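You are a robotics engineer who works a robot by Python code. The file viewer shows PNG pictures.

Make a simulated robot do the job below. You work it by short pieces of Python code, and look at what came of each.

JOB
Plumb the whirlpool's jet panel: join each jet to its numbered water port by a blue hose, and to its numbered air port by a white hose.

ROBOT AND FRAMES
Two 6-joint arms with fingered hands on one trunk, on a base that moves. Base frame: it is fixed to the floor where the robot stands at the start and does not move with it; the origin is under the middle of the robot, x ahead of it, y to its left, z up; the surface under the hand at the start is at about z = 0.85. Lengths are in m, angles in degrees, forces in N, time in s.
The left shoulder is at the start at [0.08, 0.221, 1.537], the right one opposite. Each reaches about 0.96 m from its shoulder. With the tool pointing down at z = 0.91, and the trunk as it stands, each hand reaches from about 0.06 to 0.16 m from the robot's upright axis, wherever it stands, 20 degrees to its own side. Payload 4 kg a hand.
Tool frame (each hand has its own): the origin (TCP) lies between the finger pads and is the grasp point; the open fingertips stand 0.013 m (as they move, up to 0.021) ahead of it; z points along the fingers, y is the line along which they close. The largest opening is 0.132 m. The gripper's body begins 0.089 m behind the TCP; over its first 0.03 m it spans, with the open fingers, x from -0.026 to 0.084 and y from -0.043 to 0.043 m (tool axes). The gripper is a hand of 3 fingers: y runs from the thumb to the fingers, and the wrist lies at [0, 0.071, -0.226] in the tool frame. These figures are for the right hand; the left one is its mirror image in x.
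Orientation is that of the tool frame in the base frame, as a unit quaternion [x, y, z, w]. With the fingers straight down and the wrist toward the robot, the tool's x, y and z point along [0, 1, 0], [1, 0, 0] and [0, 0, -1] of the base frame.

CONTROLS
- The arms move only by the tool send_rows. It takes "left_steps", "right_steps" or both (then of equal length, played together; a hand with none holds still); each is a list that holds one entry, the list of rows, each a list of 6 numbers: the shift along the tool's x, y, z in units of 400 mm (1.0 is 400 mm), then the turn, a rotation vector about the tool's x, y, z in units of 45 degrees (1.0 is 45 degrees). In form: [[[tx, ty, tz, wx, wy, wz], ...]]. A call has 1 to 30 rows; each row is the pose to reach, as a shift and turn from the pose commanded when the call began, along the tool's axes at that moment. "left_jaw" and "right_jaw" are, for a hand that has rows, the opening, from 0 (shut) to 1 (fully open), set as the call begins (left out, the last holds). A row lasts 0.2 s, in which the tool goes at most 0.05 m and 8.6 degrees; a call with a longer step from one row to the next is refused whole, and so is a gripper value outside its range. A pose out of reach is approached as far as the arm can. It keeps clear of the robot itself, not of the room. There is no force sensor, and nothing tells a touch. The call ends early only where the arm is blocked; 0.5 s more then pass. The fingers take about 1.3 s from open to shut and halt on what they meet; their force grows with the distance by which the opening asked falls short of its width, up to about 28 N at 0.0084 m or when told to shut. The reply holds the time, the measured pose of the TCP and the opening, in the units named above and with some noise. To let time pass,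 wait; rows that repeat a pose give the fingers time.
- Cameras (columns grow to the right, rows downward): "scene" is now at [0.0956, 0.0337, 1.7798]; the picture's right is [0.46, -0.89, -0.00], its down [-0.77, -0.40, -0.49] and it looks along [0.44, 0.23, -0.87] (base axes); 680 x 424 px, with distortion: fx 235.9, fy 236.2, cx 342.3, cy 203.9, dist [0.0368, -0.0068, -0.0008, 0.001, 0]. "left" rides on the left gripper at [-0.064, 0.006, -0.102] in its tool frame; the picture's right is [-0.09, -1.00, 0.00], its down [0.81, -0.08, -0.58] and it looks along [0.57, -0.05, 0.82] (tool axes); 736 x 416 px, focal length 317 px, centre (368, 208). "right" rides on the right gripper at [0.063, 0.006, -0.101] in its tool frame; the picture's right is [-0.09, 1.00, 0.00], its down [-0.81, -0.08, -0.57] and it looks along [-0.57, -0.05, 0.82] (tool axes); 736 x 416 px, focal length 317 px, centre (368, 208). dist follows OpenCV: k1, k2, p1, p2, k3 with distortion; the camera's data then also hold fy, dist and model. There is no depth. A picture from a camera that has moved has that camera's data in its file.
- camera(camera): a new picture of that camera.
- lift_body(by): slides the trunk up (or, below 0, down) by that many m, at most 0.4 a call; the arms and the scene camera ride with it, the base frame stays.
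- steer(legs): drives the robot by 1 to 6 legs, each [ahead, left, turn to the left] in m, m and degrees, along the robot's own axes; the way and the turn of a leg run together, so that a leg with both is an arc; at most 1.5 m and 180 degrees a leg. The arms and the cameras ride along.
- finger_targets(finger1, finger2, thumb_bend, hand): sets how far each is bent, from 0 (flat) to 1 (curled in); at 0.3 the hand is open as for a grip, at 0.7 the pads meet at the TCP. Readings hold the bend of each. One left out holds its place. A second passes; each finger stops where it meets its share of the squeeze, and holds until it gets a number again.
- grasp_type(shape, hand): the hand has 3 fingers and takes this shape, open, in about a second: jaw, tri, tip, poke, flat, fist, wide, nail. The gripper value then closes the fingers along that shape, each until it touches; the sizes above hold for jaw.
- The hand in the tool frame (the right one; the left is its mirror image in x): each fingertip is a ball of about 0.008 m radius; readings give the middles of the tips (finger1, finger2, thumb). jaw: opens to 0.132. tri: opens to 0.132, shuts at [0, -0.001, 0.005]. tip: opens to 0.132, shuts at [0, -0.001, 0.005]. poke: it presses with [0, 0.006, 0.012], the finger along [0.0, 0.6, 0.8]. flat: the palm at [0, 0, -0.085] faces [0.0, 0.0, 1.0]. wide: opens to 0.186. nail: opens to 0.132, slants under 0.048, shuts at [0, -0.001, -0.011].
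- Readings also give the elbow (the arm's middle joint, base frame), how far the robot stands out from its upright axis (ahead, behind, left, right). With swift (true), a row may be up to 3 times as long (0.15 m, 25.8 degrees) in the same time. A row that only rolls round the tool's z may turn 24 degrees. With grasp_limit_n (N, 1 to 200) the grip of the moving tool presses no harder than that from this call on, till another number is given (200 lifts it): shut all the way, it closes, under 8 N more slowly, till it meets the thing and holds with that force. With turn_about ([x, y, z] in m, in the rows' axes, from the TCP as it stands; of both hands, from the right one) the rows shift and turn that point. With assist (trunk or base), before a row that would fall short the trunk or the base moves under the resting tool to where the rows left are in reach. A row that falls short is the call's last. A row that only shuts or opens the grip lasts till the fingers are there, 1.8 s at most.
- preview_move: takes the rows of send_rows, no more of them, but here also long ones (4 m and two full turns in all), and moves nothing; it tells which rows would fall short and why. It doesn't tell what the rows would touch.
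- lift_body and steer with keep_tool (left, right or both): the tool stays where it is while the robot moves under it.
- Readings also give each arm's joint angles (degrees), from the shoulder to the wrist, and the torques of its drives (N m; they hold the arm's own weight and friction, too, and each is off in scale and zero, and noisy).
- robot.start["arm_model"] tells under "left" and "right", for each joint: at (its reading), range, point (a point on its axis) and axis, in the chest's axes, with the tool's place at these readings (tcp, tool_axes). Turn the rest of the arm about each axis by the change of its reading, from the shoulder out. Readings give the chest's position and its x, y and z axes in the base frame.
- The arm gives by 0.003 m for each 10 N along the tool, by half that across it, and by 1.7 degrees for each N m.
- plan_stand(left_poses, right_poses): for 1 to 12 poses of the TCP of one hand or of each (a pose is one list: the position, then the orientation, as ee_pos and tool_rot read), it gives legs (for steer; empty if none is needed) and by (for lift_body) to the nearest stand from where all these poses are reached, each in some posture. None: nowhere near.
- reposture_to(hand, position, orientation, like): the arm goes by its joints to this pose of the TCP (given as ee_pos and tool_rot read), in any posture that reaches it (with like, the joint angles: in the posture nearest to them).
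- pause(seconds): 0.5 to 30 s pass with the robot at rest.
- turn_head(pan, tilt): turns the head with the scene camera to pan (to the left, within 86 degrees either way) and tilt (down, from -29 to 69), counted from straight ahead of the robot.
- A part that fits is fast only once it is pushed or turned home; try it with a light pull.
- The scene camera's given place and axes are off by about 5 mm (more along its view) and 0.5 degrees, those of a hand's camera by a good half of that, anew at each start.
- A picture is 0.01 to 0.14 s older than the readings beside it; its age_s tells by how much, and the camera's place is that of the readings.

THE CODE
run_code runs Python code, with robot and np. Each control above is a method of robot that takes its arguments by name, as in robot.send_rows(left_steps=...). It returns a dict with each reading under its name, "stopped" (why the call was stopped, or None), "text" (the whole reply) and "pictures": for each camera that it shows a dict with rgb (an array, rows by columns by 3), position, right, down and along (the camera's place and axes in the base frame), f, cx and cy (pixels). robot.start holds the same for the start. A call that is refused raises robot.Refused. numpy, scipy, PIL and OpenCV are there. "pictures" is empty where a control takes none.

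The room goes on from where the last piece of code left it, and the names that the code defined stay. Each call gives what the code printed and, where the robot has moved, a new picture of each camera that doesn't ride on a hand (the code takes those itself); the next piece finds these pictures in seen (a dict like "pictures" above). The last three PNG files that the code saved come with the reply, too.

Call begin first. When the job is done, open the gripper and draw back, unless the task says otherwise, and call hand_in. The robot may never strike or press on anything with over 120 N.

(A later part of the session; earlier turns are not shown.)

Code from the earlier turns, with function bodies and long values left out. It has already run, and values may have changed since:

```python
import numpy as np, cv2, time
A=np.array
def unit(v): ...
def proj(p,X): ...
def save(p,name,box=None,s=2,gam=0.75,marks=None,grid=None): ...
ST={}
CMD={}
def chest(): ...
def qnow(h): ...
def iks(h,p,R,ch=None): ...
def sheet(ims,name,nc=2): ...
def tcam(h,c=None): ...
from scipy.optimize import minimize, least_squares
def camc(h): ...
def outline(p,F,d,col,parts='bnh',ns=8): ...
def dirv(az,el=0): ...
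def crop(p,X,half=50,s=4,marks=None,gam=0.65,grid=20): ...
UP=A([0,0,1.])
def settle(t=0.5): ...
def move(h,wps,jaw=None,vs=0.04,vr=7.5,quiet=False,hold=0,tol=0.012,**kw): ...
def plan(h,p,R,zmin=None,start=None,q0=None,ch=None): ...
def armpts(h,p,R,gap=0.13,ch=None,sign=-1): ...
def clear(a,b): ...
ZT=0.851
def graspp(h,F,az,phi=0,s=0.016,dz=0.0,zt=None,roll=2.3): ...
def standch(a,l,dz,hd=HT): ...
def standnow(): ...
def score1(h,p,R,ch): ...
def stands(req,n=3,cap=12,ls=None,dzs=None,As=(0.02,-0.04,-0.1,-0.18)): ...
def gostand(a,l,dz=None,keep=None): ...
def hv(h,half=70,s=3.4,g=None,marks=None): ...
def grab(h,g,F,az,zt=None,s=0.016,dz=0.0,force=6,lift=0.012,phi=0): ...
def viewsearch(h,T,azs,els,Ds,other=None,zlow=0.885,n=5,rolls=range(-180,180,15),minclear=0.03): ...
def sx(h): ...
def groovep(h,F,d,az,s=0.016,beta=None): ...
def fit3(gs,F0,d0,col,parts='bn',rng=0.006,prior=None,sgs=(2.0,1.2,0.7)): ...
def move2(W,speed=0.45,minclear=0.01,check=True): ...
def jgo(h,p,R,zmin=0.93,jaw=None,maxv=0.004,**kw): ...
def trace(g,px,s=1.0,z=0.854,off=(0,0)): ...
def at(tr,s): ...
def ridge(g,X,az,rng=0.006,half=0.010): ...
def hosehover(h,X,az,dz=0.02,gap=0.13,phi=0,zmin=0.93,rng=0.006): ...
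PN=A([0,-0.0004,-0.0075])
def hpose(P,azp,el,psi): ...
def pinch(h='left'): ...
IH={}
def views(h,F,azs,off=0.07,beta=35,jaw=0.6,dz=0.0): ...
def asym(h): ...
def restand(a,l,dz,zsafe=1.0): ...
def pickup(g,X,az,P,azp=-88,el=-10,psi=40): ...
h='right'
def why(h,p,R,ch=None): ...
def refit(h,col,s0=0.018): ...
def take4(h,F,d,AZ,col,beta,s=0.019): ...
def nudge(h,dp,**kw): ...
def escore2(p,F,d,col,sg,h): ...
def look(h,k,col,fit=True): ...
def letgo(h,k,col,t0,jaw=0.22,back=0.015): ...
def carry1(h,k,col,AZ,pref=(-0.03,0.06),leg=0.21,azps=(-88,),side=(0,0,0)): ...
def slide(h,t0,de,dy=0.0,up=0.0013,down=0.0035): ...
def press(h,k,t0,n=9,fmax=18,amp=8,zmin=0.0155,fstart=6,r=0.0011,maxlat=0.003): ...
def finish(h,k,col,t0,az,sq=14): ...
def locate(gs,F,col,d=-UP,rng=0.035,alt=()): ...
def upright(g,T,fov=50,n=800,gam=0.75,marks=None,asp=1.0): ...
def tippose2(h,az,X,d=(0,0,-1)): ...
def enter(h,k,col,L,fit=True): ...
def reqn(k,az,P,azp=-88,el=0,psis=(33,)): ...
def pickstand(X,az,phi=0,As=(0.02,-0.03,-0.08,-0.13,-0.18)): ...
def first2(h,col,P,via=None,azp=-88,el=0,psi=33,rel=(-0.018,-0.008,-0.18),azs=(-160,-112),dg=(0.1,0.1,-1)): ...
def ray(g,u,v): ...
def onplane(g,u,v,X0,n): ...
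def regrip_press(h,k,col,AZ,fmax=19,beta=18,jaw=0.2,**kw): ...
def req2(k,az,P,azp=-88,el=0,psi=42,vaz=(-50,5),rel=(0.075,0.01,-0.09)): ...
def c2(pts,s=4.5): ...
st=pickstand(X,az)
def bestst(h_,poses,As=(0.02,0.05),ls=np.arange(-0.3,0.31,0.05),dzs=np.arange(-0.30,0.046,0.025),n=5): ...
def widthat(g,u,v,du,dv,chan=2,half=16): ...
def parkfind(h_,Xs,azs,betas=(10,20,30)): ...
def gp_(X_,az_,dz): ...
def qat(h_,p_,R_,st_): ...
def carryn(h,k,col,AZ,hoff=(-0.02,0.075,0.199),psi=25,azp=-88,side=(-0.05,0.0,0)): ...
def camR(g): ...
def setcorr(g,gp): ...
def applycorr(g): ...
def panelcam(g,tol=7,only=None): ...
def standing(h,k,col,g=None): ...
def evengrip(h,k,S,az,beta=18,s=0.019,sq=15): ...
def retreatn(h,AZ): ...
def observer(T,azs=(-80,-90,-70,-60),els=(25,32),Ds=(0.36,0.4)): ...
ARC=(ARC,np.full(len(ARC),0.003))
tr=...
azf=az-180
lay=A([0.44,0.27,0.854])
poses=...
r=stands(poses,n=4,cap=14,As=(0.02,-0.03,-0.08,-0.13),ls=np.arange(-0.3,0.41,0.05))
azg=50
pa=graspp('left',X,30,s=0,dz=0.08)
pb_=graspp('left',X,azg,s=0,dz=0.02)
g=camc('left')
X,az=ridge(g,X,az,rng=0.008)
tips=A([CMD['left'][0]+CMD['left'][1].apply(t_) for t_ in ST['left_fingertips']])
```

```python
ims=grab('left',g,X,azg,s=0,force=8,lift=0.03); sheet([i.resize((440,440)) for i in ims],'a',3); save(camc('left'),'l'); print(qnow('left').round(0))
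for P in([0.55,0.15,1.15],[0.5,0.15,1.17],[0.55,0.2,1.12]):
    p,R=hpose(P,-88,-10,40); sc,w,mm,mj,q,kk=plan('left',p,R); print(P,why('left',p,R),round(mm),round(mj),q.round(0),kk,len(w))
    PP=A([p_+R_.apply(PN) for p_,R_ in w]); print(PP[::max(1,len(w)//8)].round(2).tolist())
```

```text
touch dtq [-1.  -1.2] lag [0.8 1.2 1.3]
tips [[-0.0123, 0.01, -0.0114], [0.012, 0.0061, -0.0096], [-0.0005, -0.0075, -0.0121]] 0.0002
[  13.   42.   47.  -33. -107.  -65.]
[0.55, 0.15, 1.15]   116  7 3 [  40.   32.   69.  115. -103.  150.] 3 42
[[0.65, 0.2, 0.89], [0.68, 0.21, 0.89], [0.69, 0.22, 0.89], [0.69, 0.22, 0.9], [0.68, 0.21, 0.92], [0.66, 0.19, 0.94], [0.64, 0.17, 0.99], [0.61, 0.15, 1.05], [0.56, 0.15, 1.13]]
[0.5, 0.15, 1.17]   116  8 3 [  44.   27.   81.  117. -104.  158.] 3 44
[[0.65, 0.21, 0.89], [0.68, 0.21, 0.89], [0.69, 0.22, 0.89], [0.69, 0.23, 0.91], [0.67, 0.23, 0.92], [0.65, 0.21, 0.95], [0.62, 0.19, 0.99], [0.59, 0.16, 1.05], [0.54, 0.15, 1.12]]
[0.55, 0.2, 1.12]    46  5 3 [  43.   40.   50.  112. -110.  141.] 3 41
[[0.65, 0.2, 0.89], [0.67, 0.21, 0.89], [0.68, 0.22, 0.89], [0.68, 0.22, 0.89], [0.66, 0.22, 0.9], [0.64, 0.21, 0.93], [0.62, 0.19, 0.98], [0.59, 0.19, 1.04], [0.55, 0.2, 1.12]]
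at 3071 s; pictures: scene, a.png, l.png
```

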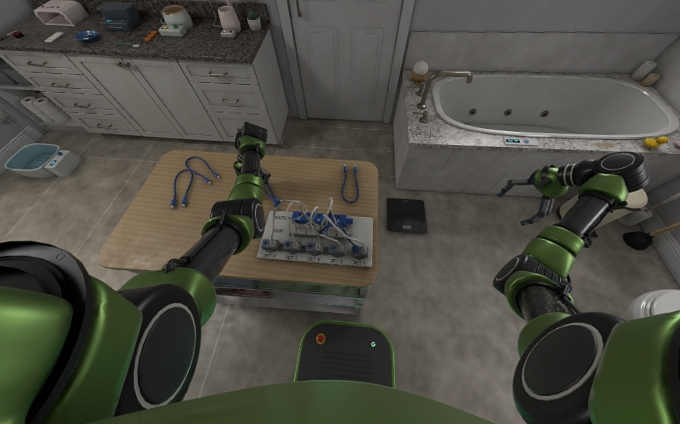

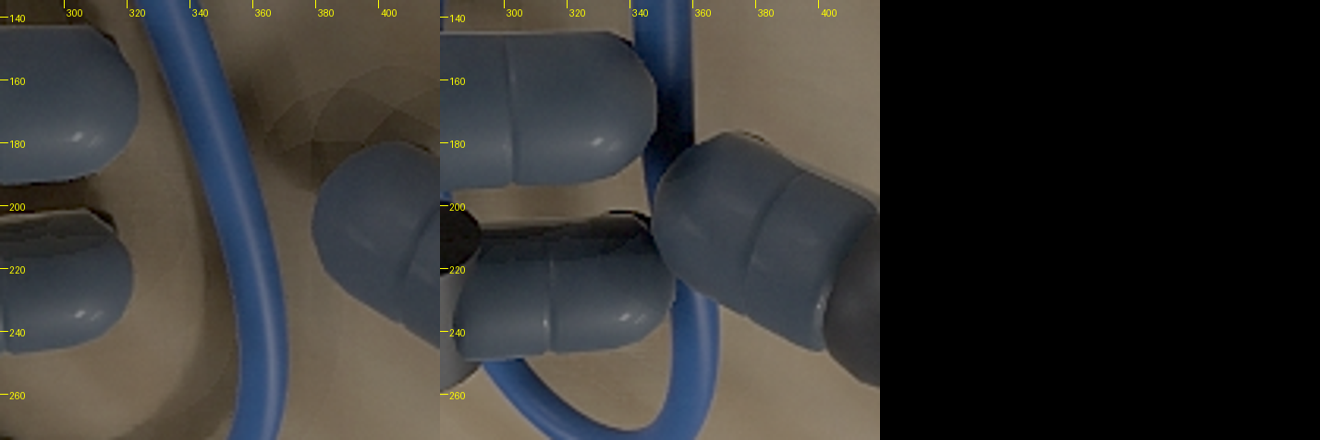

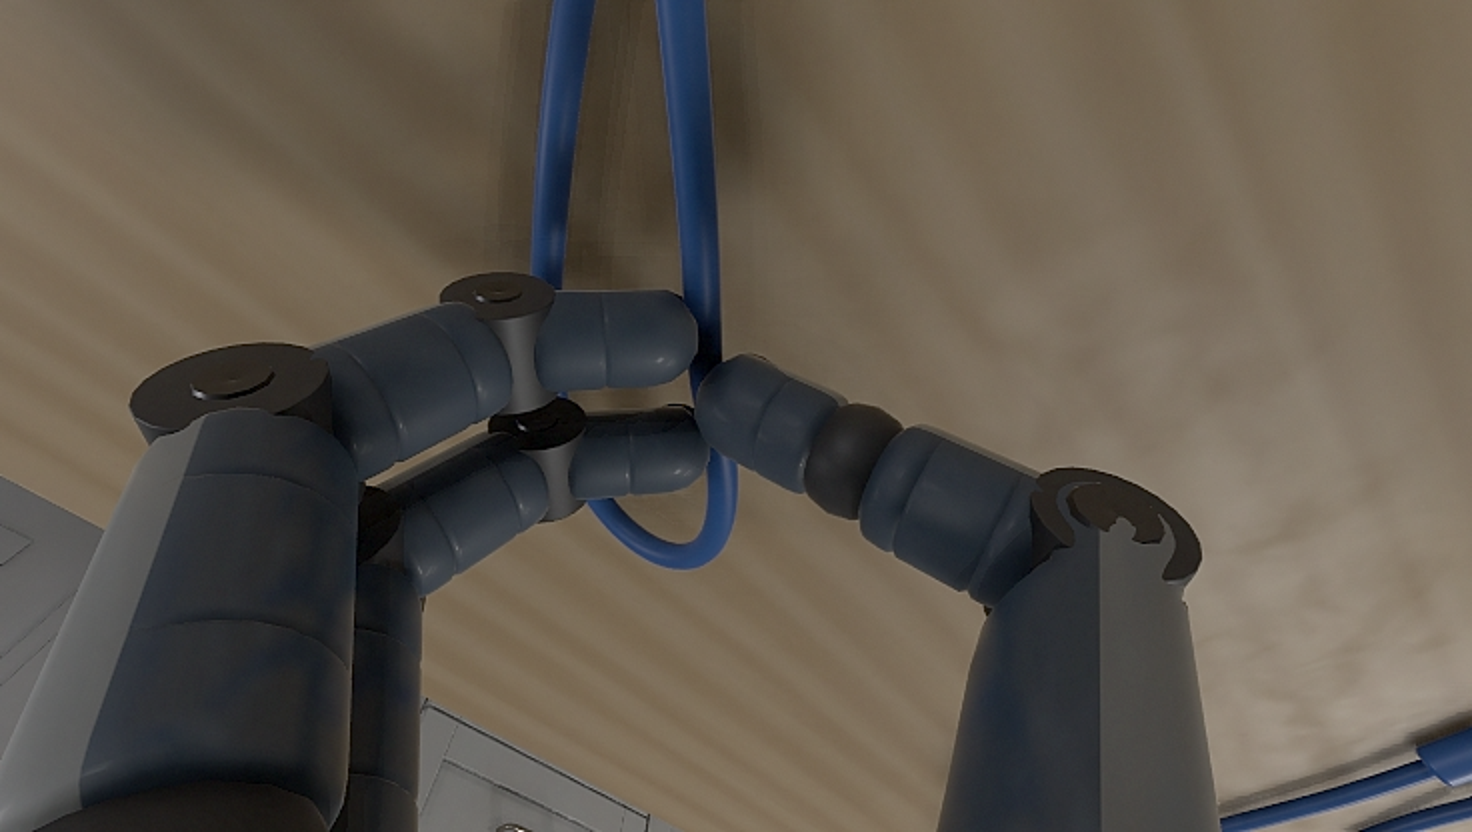

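```python
gostand(standnow()[0],standnow()[1],-0.03); ims=[hv('left')]; print(pinch(),ST['left_fingertips'])
best=None
for P in([0.55,0.15,1.17],[0.5,0.12,1.19],[0.58,0.15,1.17]):
    p,R=hpose(P,-88,-10,40); sc,w,mm,mj,q,kk=plan('left',p,R); PP=A([p_+R_.apply(PN) for p_,R_ in w]); print(P,round(mm),round(mj),q.round(0),kk,len(w),PP[::max(1,len(w)//8)].round(2).tolist())
    if best is None: best=(w,mm,mj)
if best[1]>2 and best[2]<20:
    move('left',best[0],vs=0.012,vr=4,quiet=True); settle(); ims.append(hv('left')); print(ST['left_fingertips'])
sheet([i.resize((440,440)) for i in ims],'a',3)
```

```text
stand [ 0.018 -0.275 -0.032  7.1  ]
[0.6433 0.2053 0.9864] [[-0.0121, 0.0107, -0.0097], [0.012, 0.0061, -0.0096], [-0.0006, -0.0065, -0.012]]
[0.55, 0.15, 1.17] 4 3 [  40.   33.   54.  111. -109.  137.] 3 40 [[0.65, 0.2, 0.99], [0.67, 0.2, 0.99], [0.67, 0.2, 0.99], [0.67, 0.2, 0.99], [0.65, 0.19, 0.99], [0.63, 0.17, 1.0], [0.61, 0.15, 1.04], [0.58, 0.14, 1.11]]
[0.5, 0.12, 1.19] 5 3 [  42.   22.   75.  114. -107.  147.] 3 42 [[0.65, 0.2, 0.99], [0.67, 0.21, 0.99], [0.67, 0.21, 0.99], [0.66, 0.21, 0.99], [0.65, 0.2, 0.99], [0.62, 0.18, 1.0], [0.59, 0.15, 1.04], [0.56, 0.13, 1.1], [0.51, 0.12, 1.17]]
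[0.58, 0.15, 1.17] 4 3 [  38.   38.   46.  110. -108.  132.] 3 39 [[0.65, 0.2, 0.99], [0.67, 0.2, 0.99], [0.68, 0.2, 0.99], [0.68, 0.2, 0.99], [0.67, 0.2, 0.99], [0.66, 0.18, 0.99], [0.65, 0.17, 1.0], [0.63, 0.15, 1.03], [0.62, 0.14, 1.08], [0.59, 0.14, 1.14]]
[[-0.0124, 0.0089, -0.0118], [0.012, 0.0061, -0.0096], [-0.0006, -0.0065, -0.012]]
at 3095 s; pictures: scene, a.png
```

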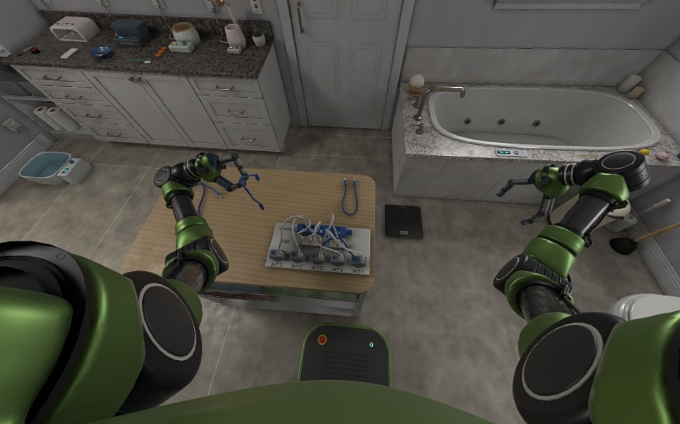

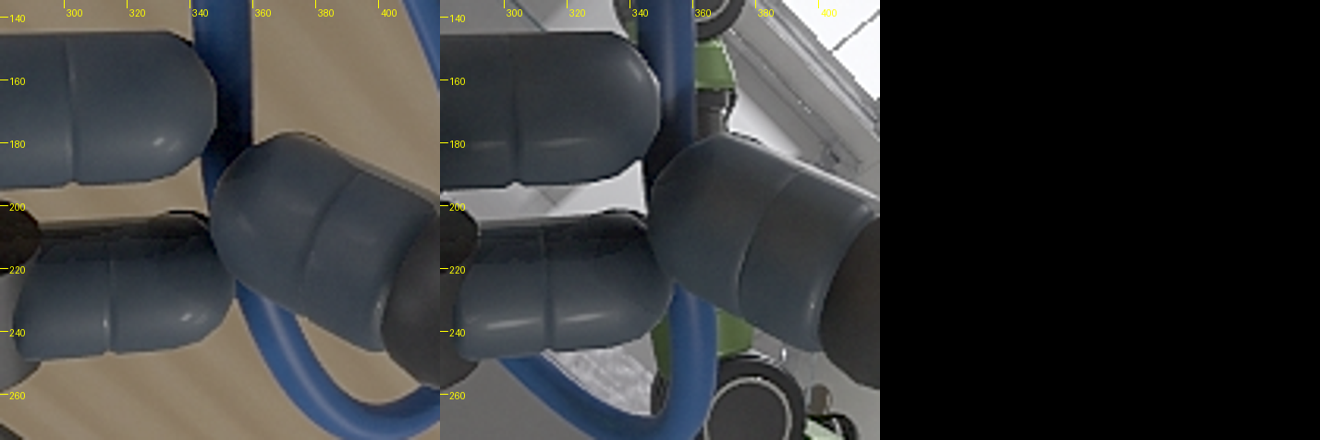

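```python
move2({'left':hpose([0.47,0.24,1.12],-88,-40,20)},speed=0.35) if score1('left',*hpose([0.47,0.24,1.12],-88,-40,20),chest())>3 else print('skip',why('left',*hpose([0.47,0.24,1.12],-88,-40,20)))
print(why('left',*CMD['left'],standch(-0.16,-0.07,-0.04)))
gostand(-0.16,-0.07,-0.04,keep='left'); print(pinch(),qnow('left').round(0))
Wp=[gp_((0.45,0.33),-95,0.15),gp_((0.45,0.32),-95,0.10),gp_((0.45,0.29),-95,0.05),gp_((0.45,0.27),-95,0.02),gp_((0.45,0.265),-95,0.003)]
print([why('left',*w_) for w_ in Wp])
move2({'left':Wp[:2]},speed=0.3); move2({'left':Wp[2:]},speed=0.2); settle(0.5); i1=hv('left')
move('left',CMD['left'],jaw=0.12,hold=5,quiet=True,grasp_limit_n=200); settle(); i2=hv('left')
nudge('left',[0,0,0.02],vs=0.005,quiet=True); settle(); g=camc('left'); save(g,'l',grid=50); sheet([i1,i2],'a',3)
```

```text
skip  -166 
  --- 
stand [-0.133 -0.105 -0.032  7.1  ]
[0.5517 0.1482 1.1692] [ 18.  45.  32. 111. -92. 120.]
['  237 ', '  257 ', '  257 ', '  247 ', '  257 ']
at 3121 s; pictures: scene, l.png, a.png
```

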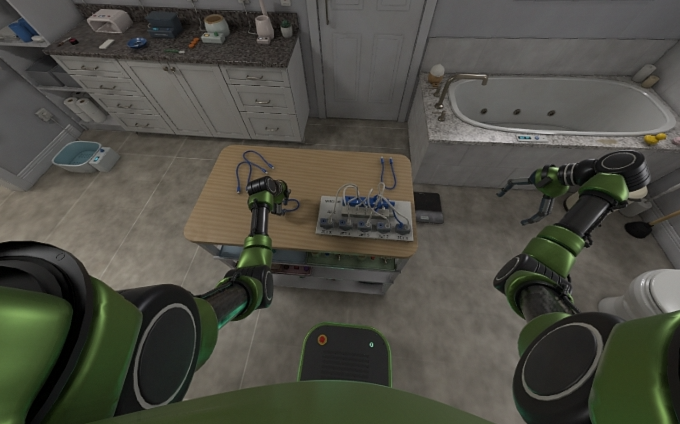

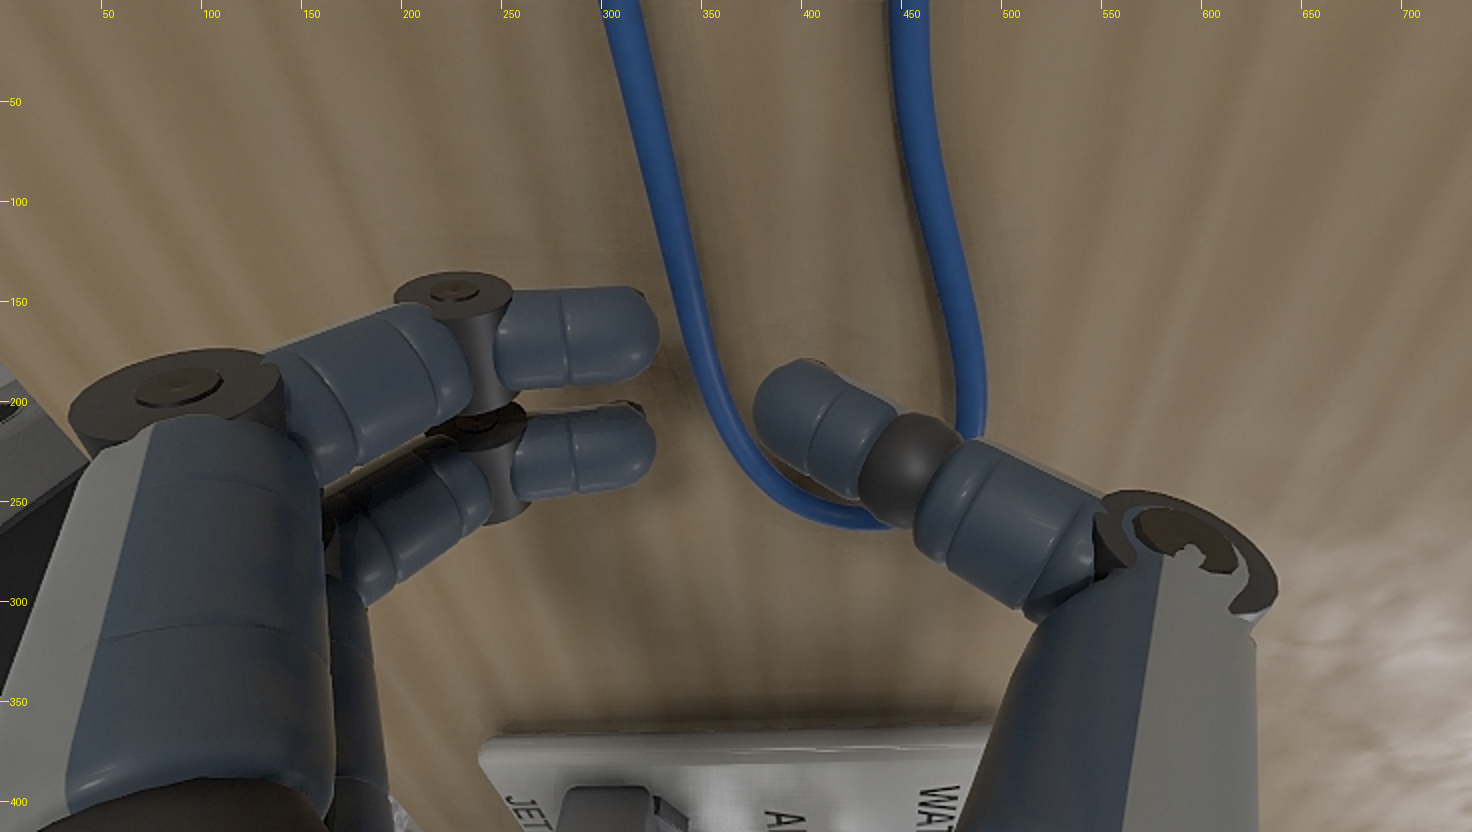

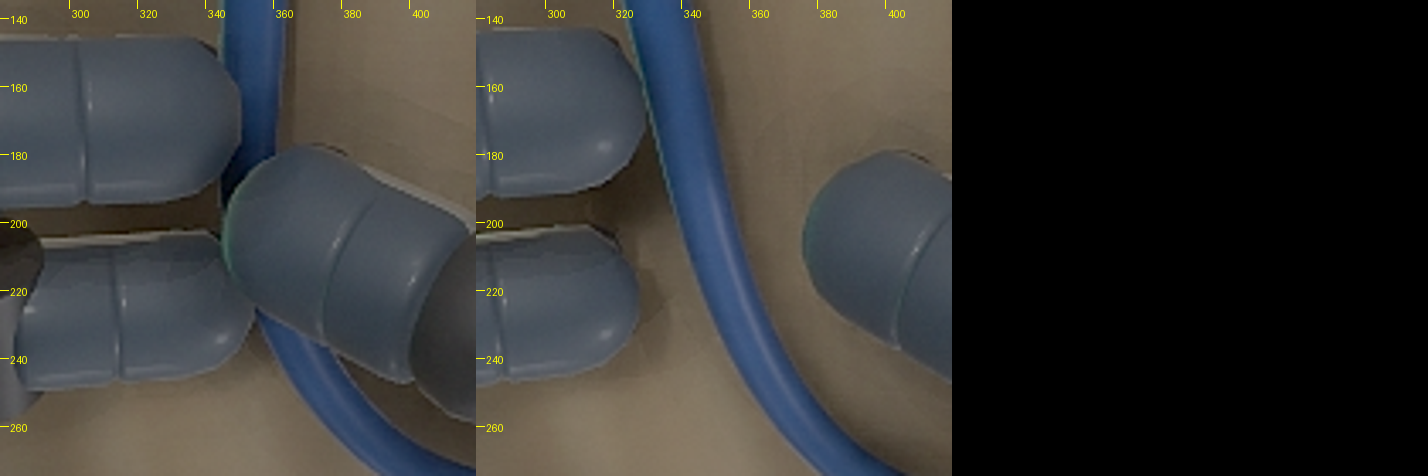

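```python
move('left',CMD['left'],jaw=0.8,hold=1,quiet=True) if False else None
move2({'left':(CMD['left'][0]+A([0.02,0.03,0.10]),CMD['left'][1])},speed=0.6)
move('left',CMD['left'],jaw=0.7,hold=4,quiet=True)
T=A([0.47,0.33,ZT]); cand=viewsearch('left',T,[0,30,-30,60,-60,90,-90],[75,65],[0.27,0.3],zlow=0.95,rolls=range(-90,1,15),n=2)
c=cand[0]; jgo('left',c[7],c[8],zmin=0.95); settle(); gl=camc('left'); save(gl,'l',grid=50); print(qnow('left').round(0))
```

```text
[(0, 75, 0.3, -75, 23, np.float64(0.524)), (0, 75, 0.3, -90, 20, np.float64(0.517))]
[ 14.  -2. 108.  10. -43. 124.]
at 3128 s; pictures: scene, l.png
```

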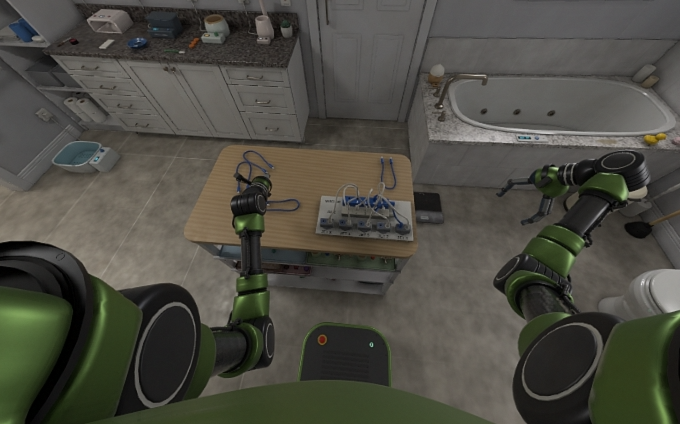

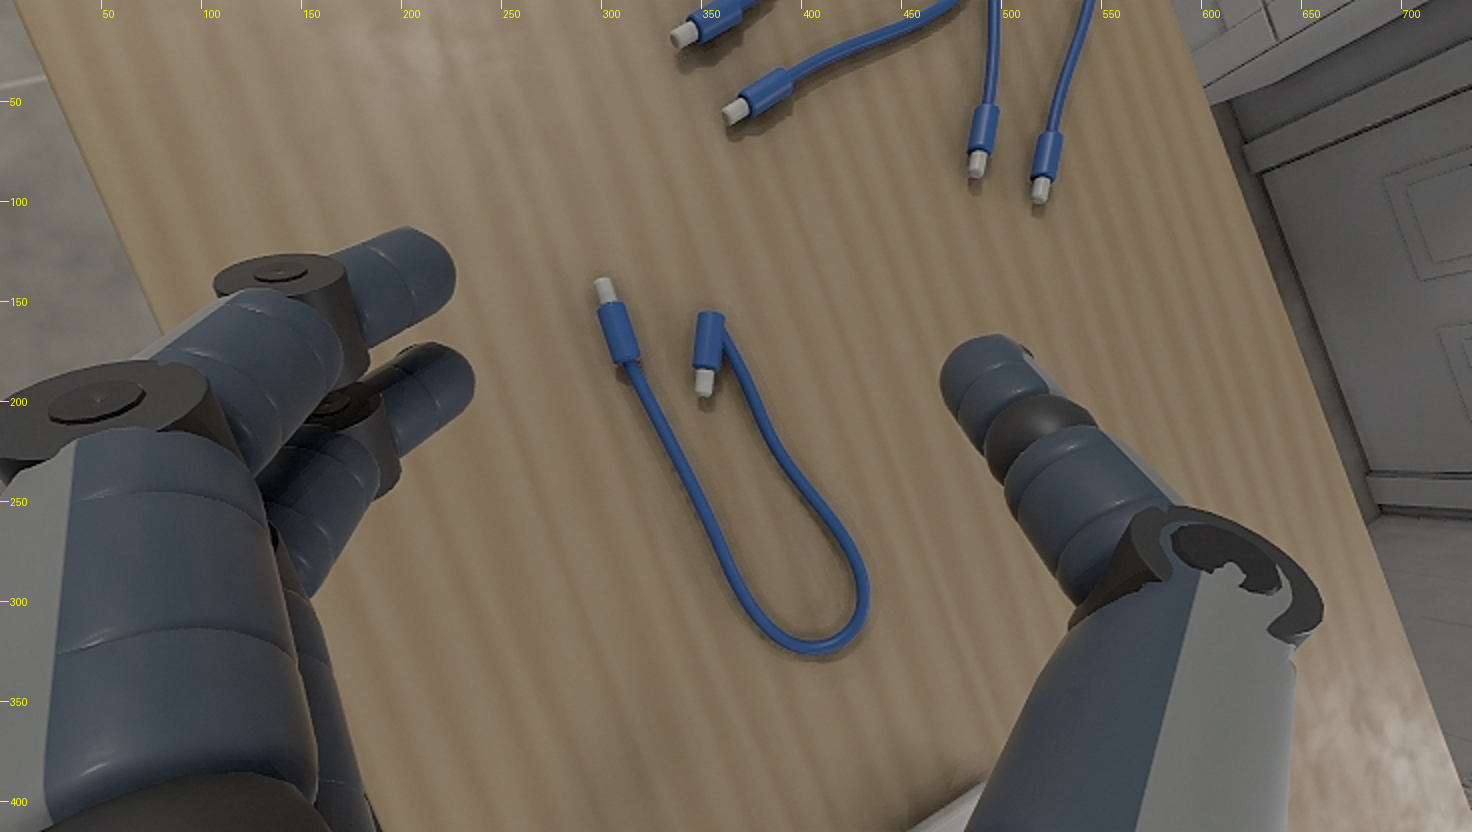

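```python
tr=trace(gl,[(713,318),(737,357),(760,410),(785,462),(825,512),(855,560),(863,600),(848,636),(815,649),(778,636),(745,597),(715,538),(680,462),(632,366)],2.0)
X,az=at(tr,0.108); print(tr[1][-1],X,az); print(why('left',*graspp('left',X,az,s=0)),why('left',*graspp('left',X,az,s=0,dz=0.08)),qat('left',*graspp('left',X,az,s=0),standnow()[:3]))
if score1('left',*graspp('left',X,az,s=0,dz=0.08),chest())>4:
    g,X,az,im=hosehover('left',X,az,rng=0.008,zmin=0.93,gap=0.12); print(X,az,qnow('left').round(0)); im.save('a.png')
```

```text
0.3574796912893849 [0.4997 0.2731 0.854 ] -65.47716711485523
   57     27  [[8.0, 27.0, 50.0, -8.0, -40.0, -166.0]]
at 3128 s; pictures: none, as the robot has not moved
```

```python
def pickstandP(X,az,qmax=160,As=(0.02,-0.03,-0.08,-0.13,-0.18),ls=np.arange(-0.5,0.5,0.05),dzs=(-0.05,-0.1,0.0,-0.15),qmin=-60):
    out=[]; s0=A(standnow()[:3]); PP=[graspp('left',X,az,s=0,dz=d_) for d_ in(0,0.08)]
    for a in As:
      for l in ls:
        for dz in dzs:
            ch=standch(a,l,dz); m=min(score1('left',*p_,ch) for p_ in PP)
            if m<6: continue
            q=[q for q,_ in iks('left',*PP[1],ch) if q[4]<0][0]
            if not qmin<q[5]<qmax+6: continue
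            cl=clear(armpts('left',*PP[0],0.04,ch=ch),ARC)
            out.append((min(m,14)+min(cl,0.04)*200-10*np.linalg.norm(A([a,l,dz])-s0),a,l,dz,m,q[5],cl))
    out.sort(key=lambda t:-t[0]); print([np.round(o[1:],3).tolist() for o in out[:3]]); return out[0][1:4]
X,az=at(tr,0.111); print(X,az); azg=az-3
st=pickstandP(X,azg); restand(*st,zsafe=1.08)
g,X,az,im=hosehover('left',X,azg,rng=0.008,zmin=0.93,gap=0.12); print(X,az,qnow('left').round(0)); im.save('a.png')
```

```text
[0.5008 0.2706 0.854 ] -66.42963947757744
[[-0.03, -0.3, -0.05, 14.012, 157.988, 0.129], [-0.03, -0.3, 0.0, 16.414, 155.586, 0.138], [0.02, -0.3, -0.05, 16.871, 155.129, 0.12]]
stand [-0.03  -0.3   -0.047  7.1  ]
ridge off -2.7 mm az -69 sc 0.67
[0.4982 0.2697 0.854 ] -69.42963947757744 [ 33.  19.  70.  15. -53. 155.]
at 3141 s; pictures: scene, a.png
```

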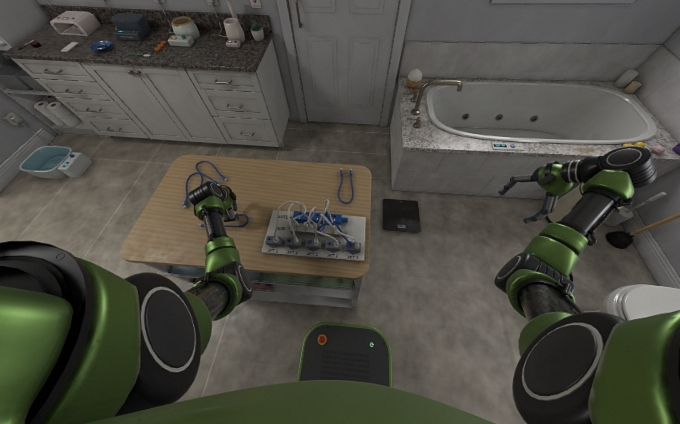

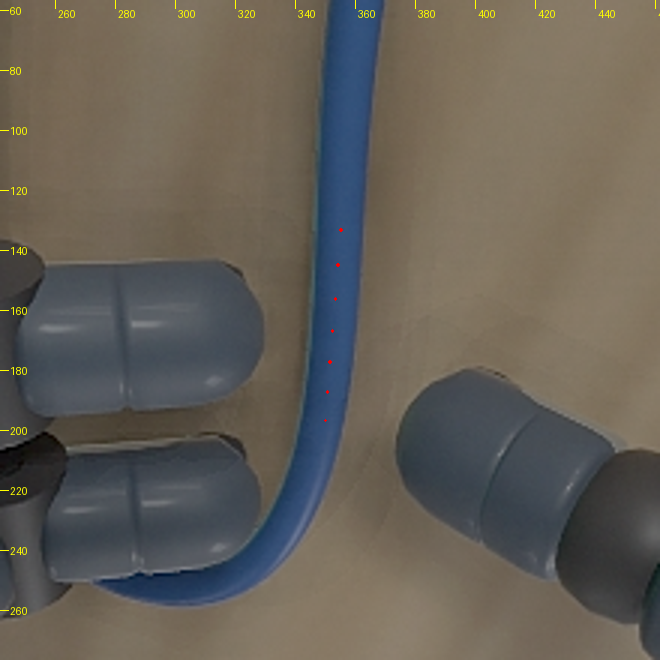

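```python
for P in([0.48,0.15,1.19],[0.46,0.12,1.2]): print(why('left',*hpose(P,-88,-10,40)))
ims=pickup(g,X,az,A([0.47,0.15,1.19])); sheet([i.resize((440,440)) for i in ims],'a',3); print(ST['left_fingertips'])
```

```text
46 
   76 
touch dtq [-1.1 -1.4] lag [-0.2  1.2  0.3]
tips [[-0.0125, 0.008, -0.01], [0.0119, 0.0077, -0.0109], [-0.0003, -0.0108, -0.0117]] 0.0013
lift path 5 5 [  44.   32.   62.  114. -110.  145.] 0
[[-0.0125, 0.008, -0.01], [0.0119, 0.0077, -0.0109], [-0.0003, -0.0108, -0.0117]]
at 3157 s; pictures: scene, a.png
```

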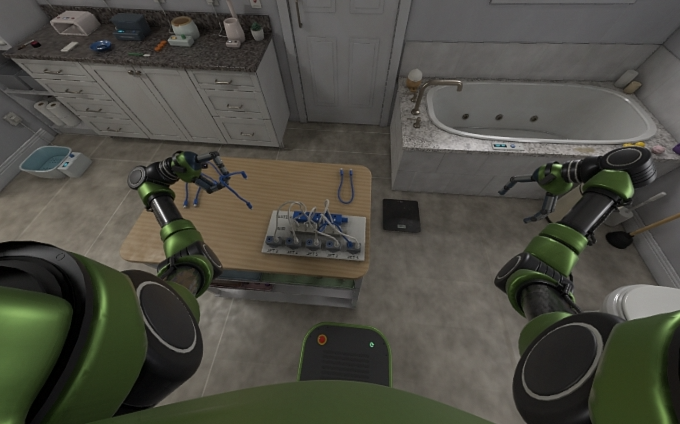

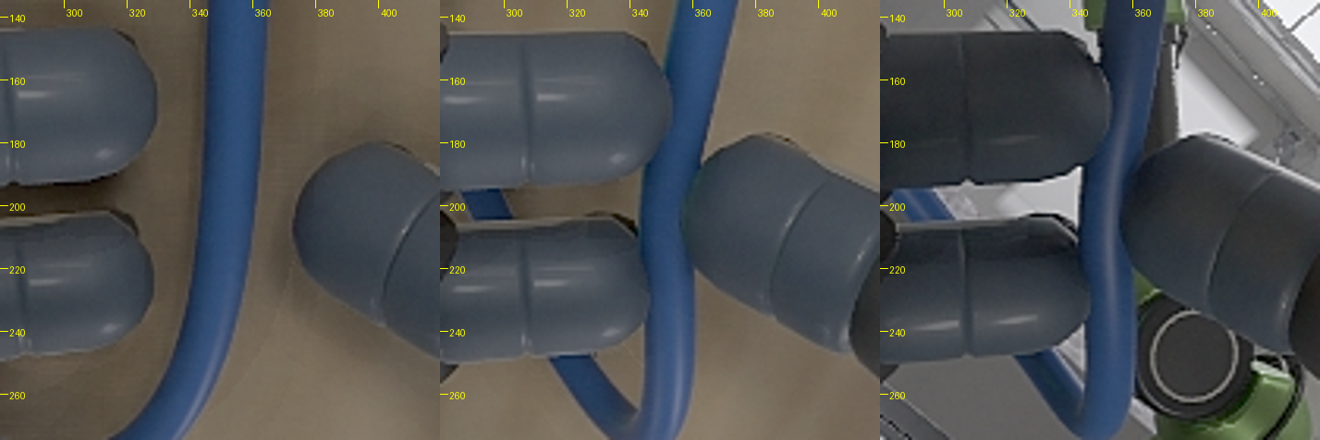

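```python
move2({'left':hpose([0.41,0.10,1.22],-88,-5,35)},speed=0.4)
gostand(-0.18,-0.04,-0.054,keep='left'); print(pinch(),CMD['right'][0],qnow('right').round(0))
col='b'; k='J2b'
p1,R1=groovep(h,A([0.31,-0.24,1.07]),-UP,-140,beta=25); print(why(h,p1,R1)); jgo(h,p1,R1,zmin=0.97)
F,d,gs,ims=first2(h,col,[0.385,-0.10,1.2],via=[[0.38,0.03,1.22]],azs=(-150,-108)); sheet(ims,'a',3); save(gs[-1],'r')
```

```text
stand [-0.178 -0.041 -0.047  7.5  ]
[0.4112 0.0966 1.2211] [ 0.434  -0.4859  1.0954] [  41.   35.   79.   47. -108.  136.]
   74 
view az -150 beta 28 margin 15
view az -108 beta 28 margin 19
locate [ 0.3809 -0.1183  1.0347] [ 0.029   0.027  -0.9992] [np.float64(0.54), np.float64(0.54)]
[-0.0041 -0.0183 -0.1653]
at 3194 s; pictures: scene, a.png, r.png
```

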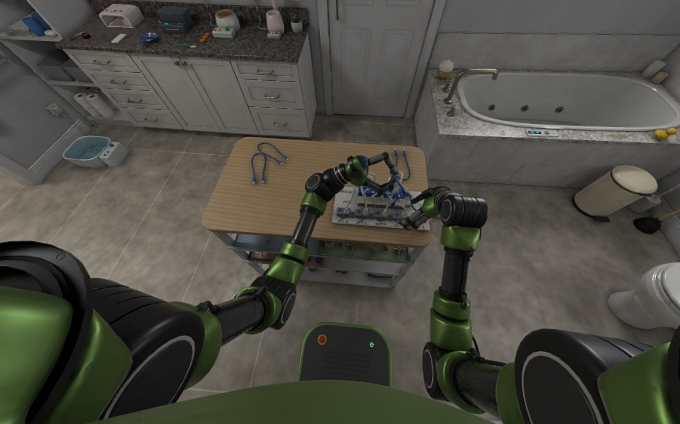

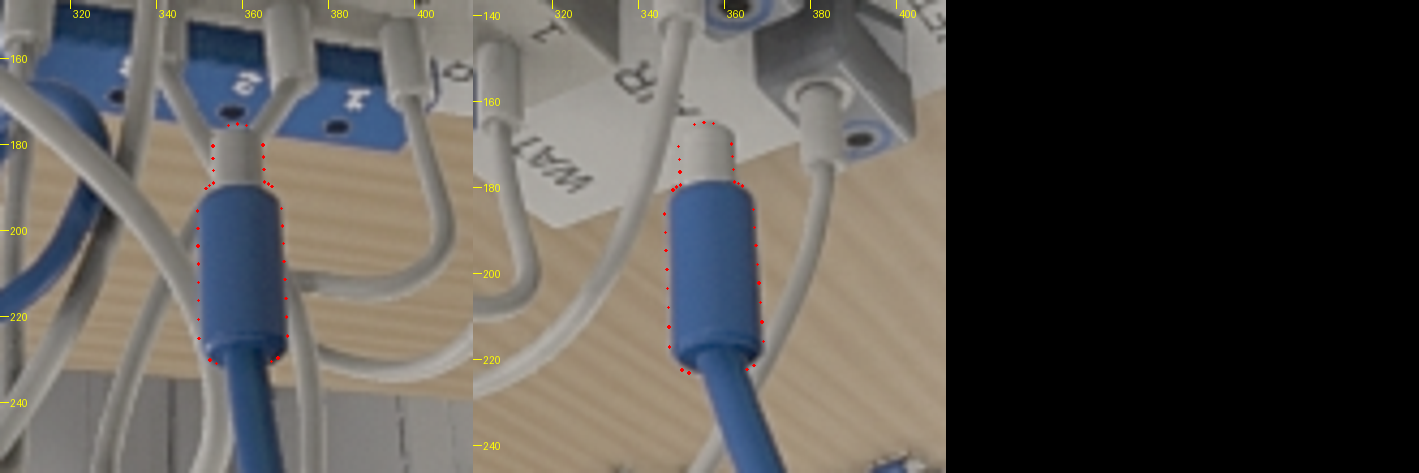

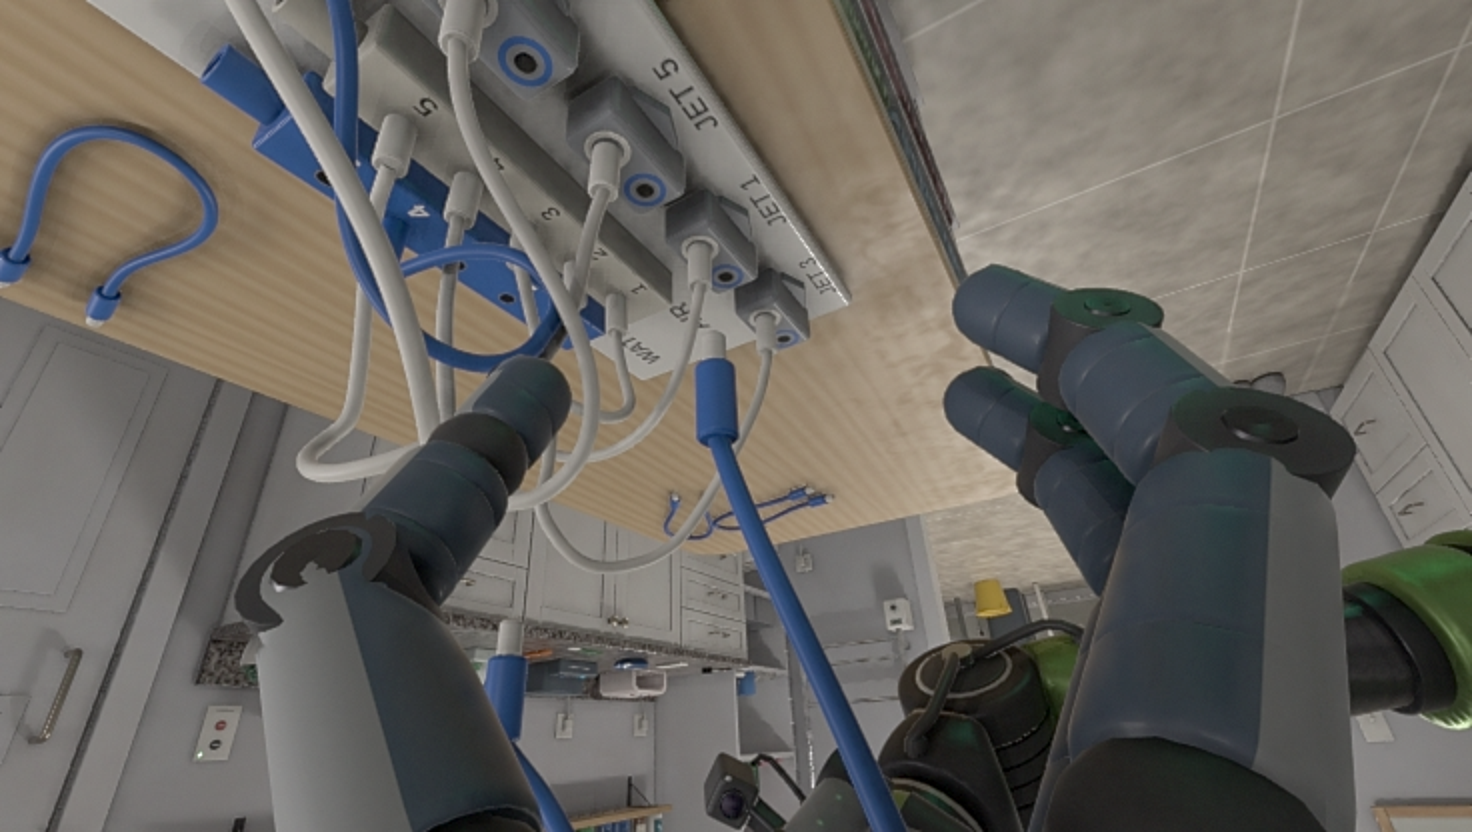

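```python
for a in(-110,-120,-135):
    pr=groovep(h,F,d,a,beta=27,s=0.019); print(a,why(h,*pr),round(clear(armpts('left',*CMD['left'],0.0),armpts(h,*pr,0.04)),3))
pr=groovep(h,F,d,-115,beta=27,s=0.019)
if clear(armpts('left',*CMD['left'],0.0),armpts(h,*pr,0.04))>0.008:
    ims=take4(h,F,d,-115,col,27); sheet([i.resize((440,440)) for i in ims],'a',3)
```

```text
-110   24e  0.029
-120   23e  0.028
-135   23e  0.025
take: shift [ 0.3  2.  -0.6] depth diff 7.1 sc 0.62
seat: s 19.6 y -1.2 beta 29 sc 0.49
[[0.0116, 0.0117, 0.0058], [-0.0119, 0.0057, 0.0042], [0.0003, -0.0091, 0.0016]] asym 6.0
inhand Ft [ 3.7  0.6 23. ] beta 11.5 s 19.0 sc 0.36
at 3205 s; pictures: scene, a.png
```

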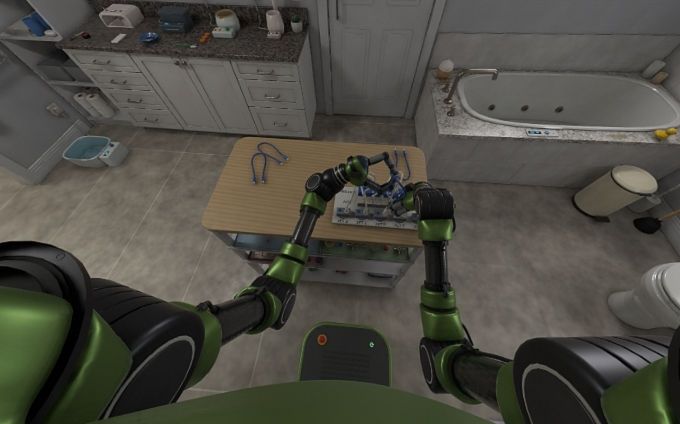

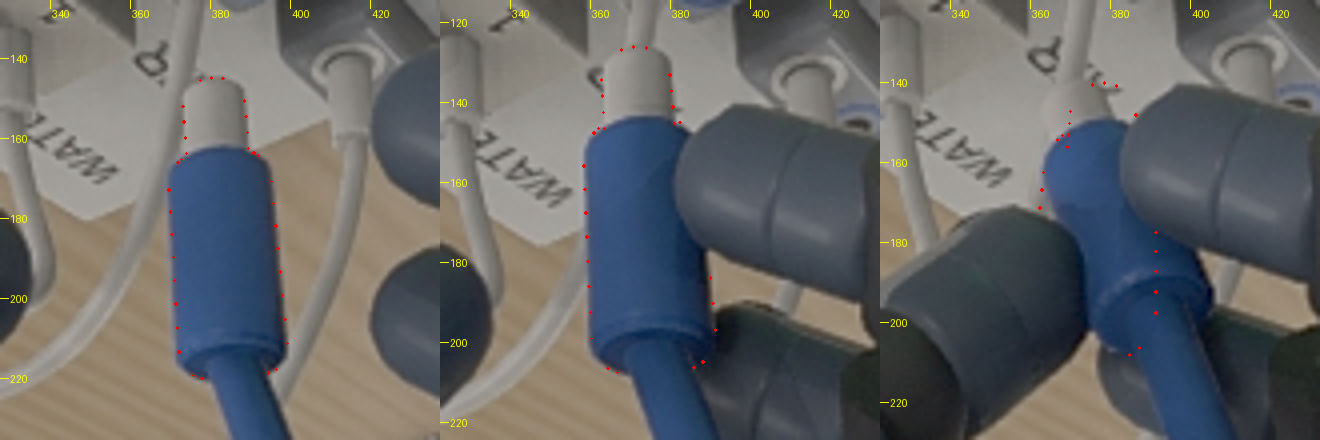

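```python
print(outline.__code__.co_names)
for rb in(0.0065,0.0063,0.0061,0.0059):
    RB=rb; Fi,di,sc=fit3(gs,F,d,'b',rng=0,sgs=(1.0,.7)); 
    dd=[ (fit3([g_],Fi,di,'b',rng=0,sgs=(.7,))[0]-Fi)@unit(Fi-g_['position'])*1000 for g_ in gs]
    print(rb,Fi.round(4),round(sc,3),np.round(dd,1))
RB=0.0065
```

```text
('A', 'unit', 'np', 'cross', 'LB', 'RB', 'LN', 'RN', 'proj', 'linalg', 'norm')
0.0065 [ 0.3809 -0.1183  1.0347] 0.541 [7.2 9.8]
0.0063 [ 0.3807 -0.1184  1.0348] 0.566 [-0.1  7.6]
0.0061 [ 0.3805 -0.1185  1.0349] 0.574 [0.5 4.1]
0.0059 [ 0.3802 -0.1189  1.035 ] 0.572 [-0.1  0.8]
at 3205 s; pictures: none, as the robot has not moved
```

```python
_outline0=outline
def outline(p,F,d,col,parts='bnh',ns=8):
    global RB
    RB=0.00605 if col=='b' else 0.0065
    try: return _outline0(p,F,d,col,parts,ns)
    finally: RB=0.0065
def inhand(h,g,col,beta0=None,s0=0.017,w=1.0):
    t=dict(g); t.update(tcam(h)); bs=[6,12,18,24,30] if beta0 is None else [beta0]
    def un(x):
        b=x[0]*.02; d=unit([sx(h)*np.sin(b),x[1]*.02,np.cos(b)]); M=A([x[4]/1000,x[2]/1000,0.0044]); return M+d*(s0+x[3]/1000),d
    def f(x,sg): return -escore2(t,*un(x),col,sg,h)+w*0.01*(x[4]/1.0)**2+0.0015*x[3]**2
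    G=sorted([(f(x,1.5),x) for x in [A([np.radians(b)/.02,ty,y0,s,0.]) for b in bs for y0 in np.arange(-2,6.1,1) for s in np.arange(-4.5,3.1,1.5) for ty in(-13,-9,-5,0,4)]],key=lambda t:t[0])
    best=None
    for _,x in G[:8]:
        for sg in(1.2,.7):
            r=minimize(f,x,args=(sg,),method='Nelder-Mead',options=dict(initial_simplex=np.vstack([x,x+np.diag([2,2,.5,.6,.4])]),xatol=.05,fatol=2e-4)); x=r.x
        if best is None or r.fun<best.fun: best=r
    F,d=un(best.x); return F,d,t,best
im=refit(h,col); print(IH[h],asym(h)); sheet([im],'a',3)
```

```text
inhand Ft [ 5.7 -0.2 21.8] beta 18.1 s 17.9 sc 0.42
(array([ 0.0057, -0.0002,  0.0218]), array([ 0.3022, -0.2231,  0.9268])) 0.006
at 3205 s; pictures: a.png
```

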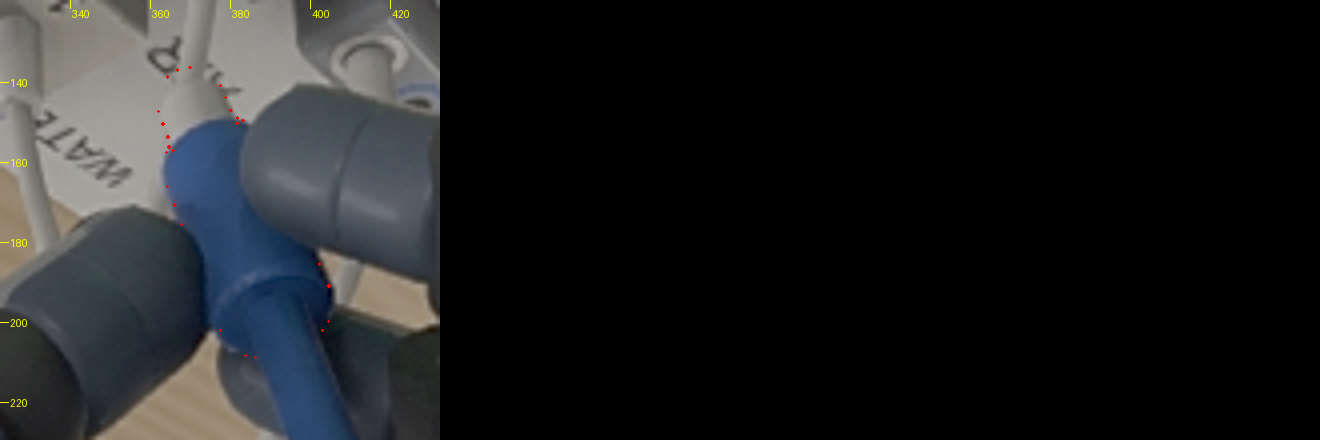

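```python
move(h,CMD[h],jaw=0.35,hold=4,quiet=True,grasp_limit_n=200)
nudge(h,dirv(-115)*0.06+UP*0.015,vs=0.01,quiet=True)
move2({'left':hpose([0.41,-0.10,1.2],-88,0,48)},speed=0.3); settle(2.5); Fg=pinch()+A([-0.035,-0.018,-0.162])
gs=views(h,Fg,[-108,-150],off=0.06,beta=28)
F,d,ims=locate(gs,Fg,col,d=-UP,rng=0.03,alt=[(0.25,0.1,-1)]); print(F-pinch()); sheet(ims,'a',3); save(gs[0],'r')
```

```text
view az -108 beta 28 margin 18
view az -150 beta 28 margin 13
locate [ 0.3998 -0.119   1.0411] [ 0.1705  0.0594 -0.9836] [np.float64(0.59), np.float64(0.59)]
[-0.0102 -0.019  -0.1589]
at 3221 s; pictures: scene, a.png, r.png
```

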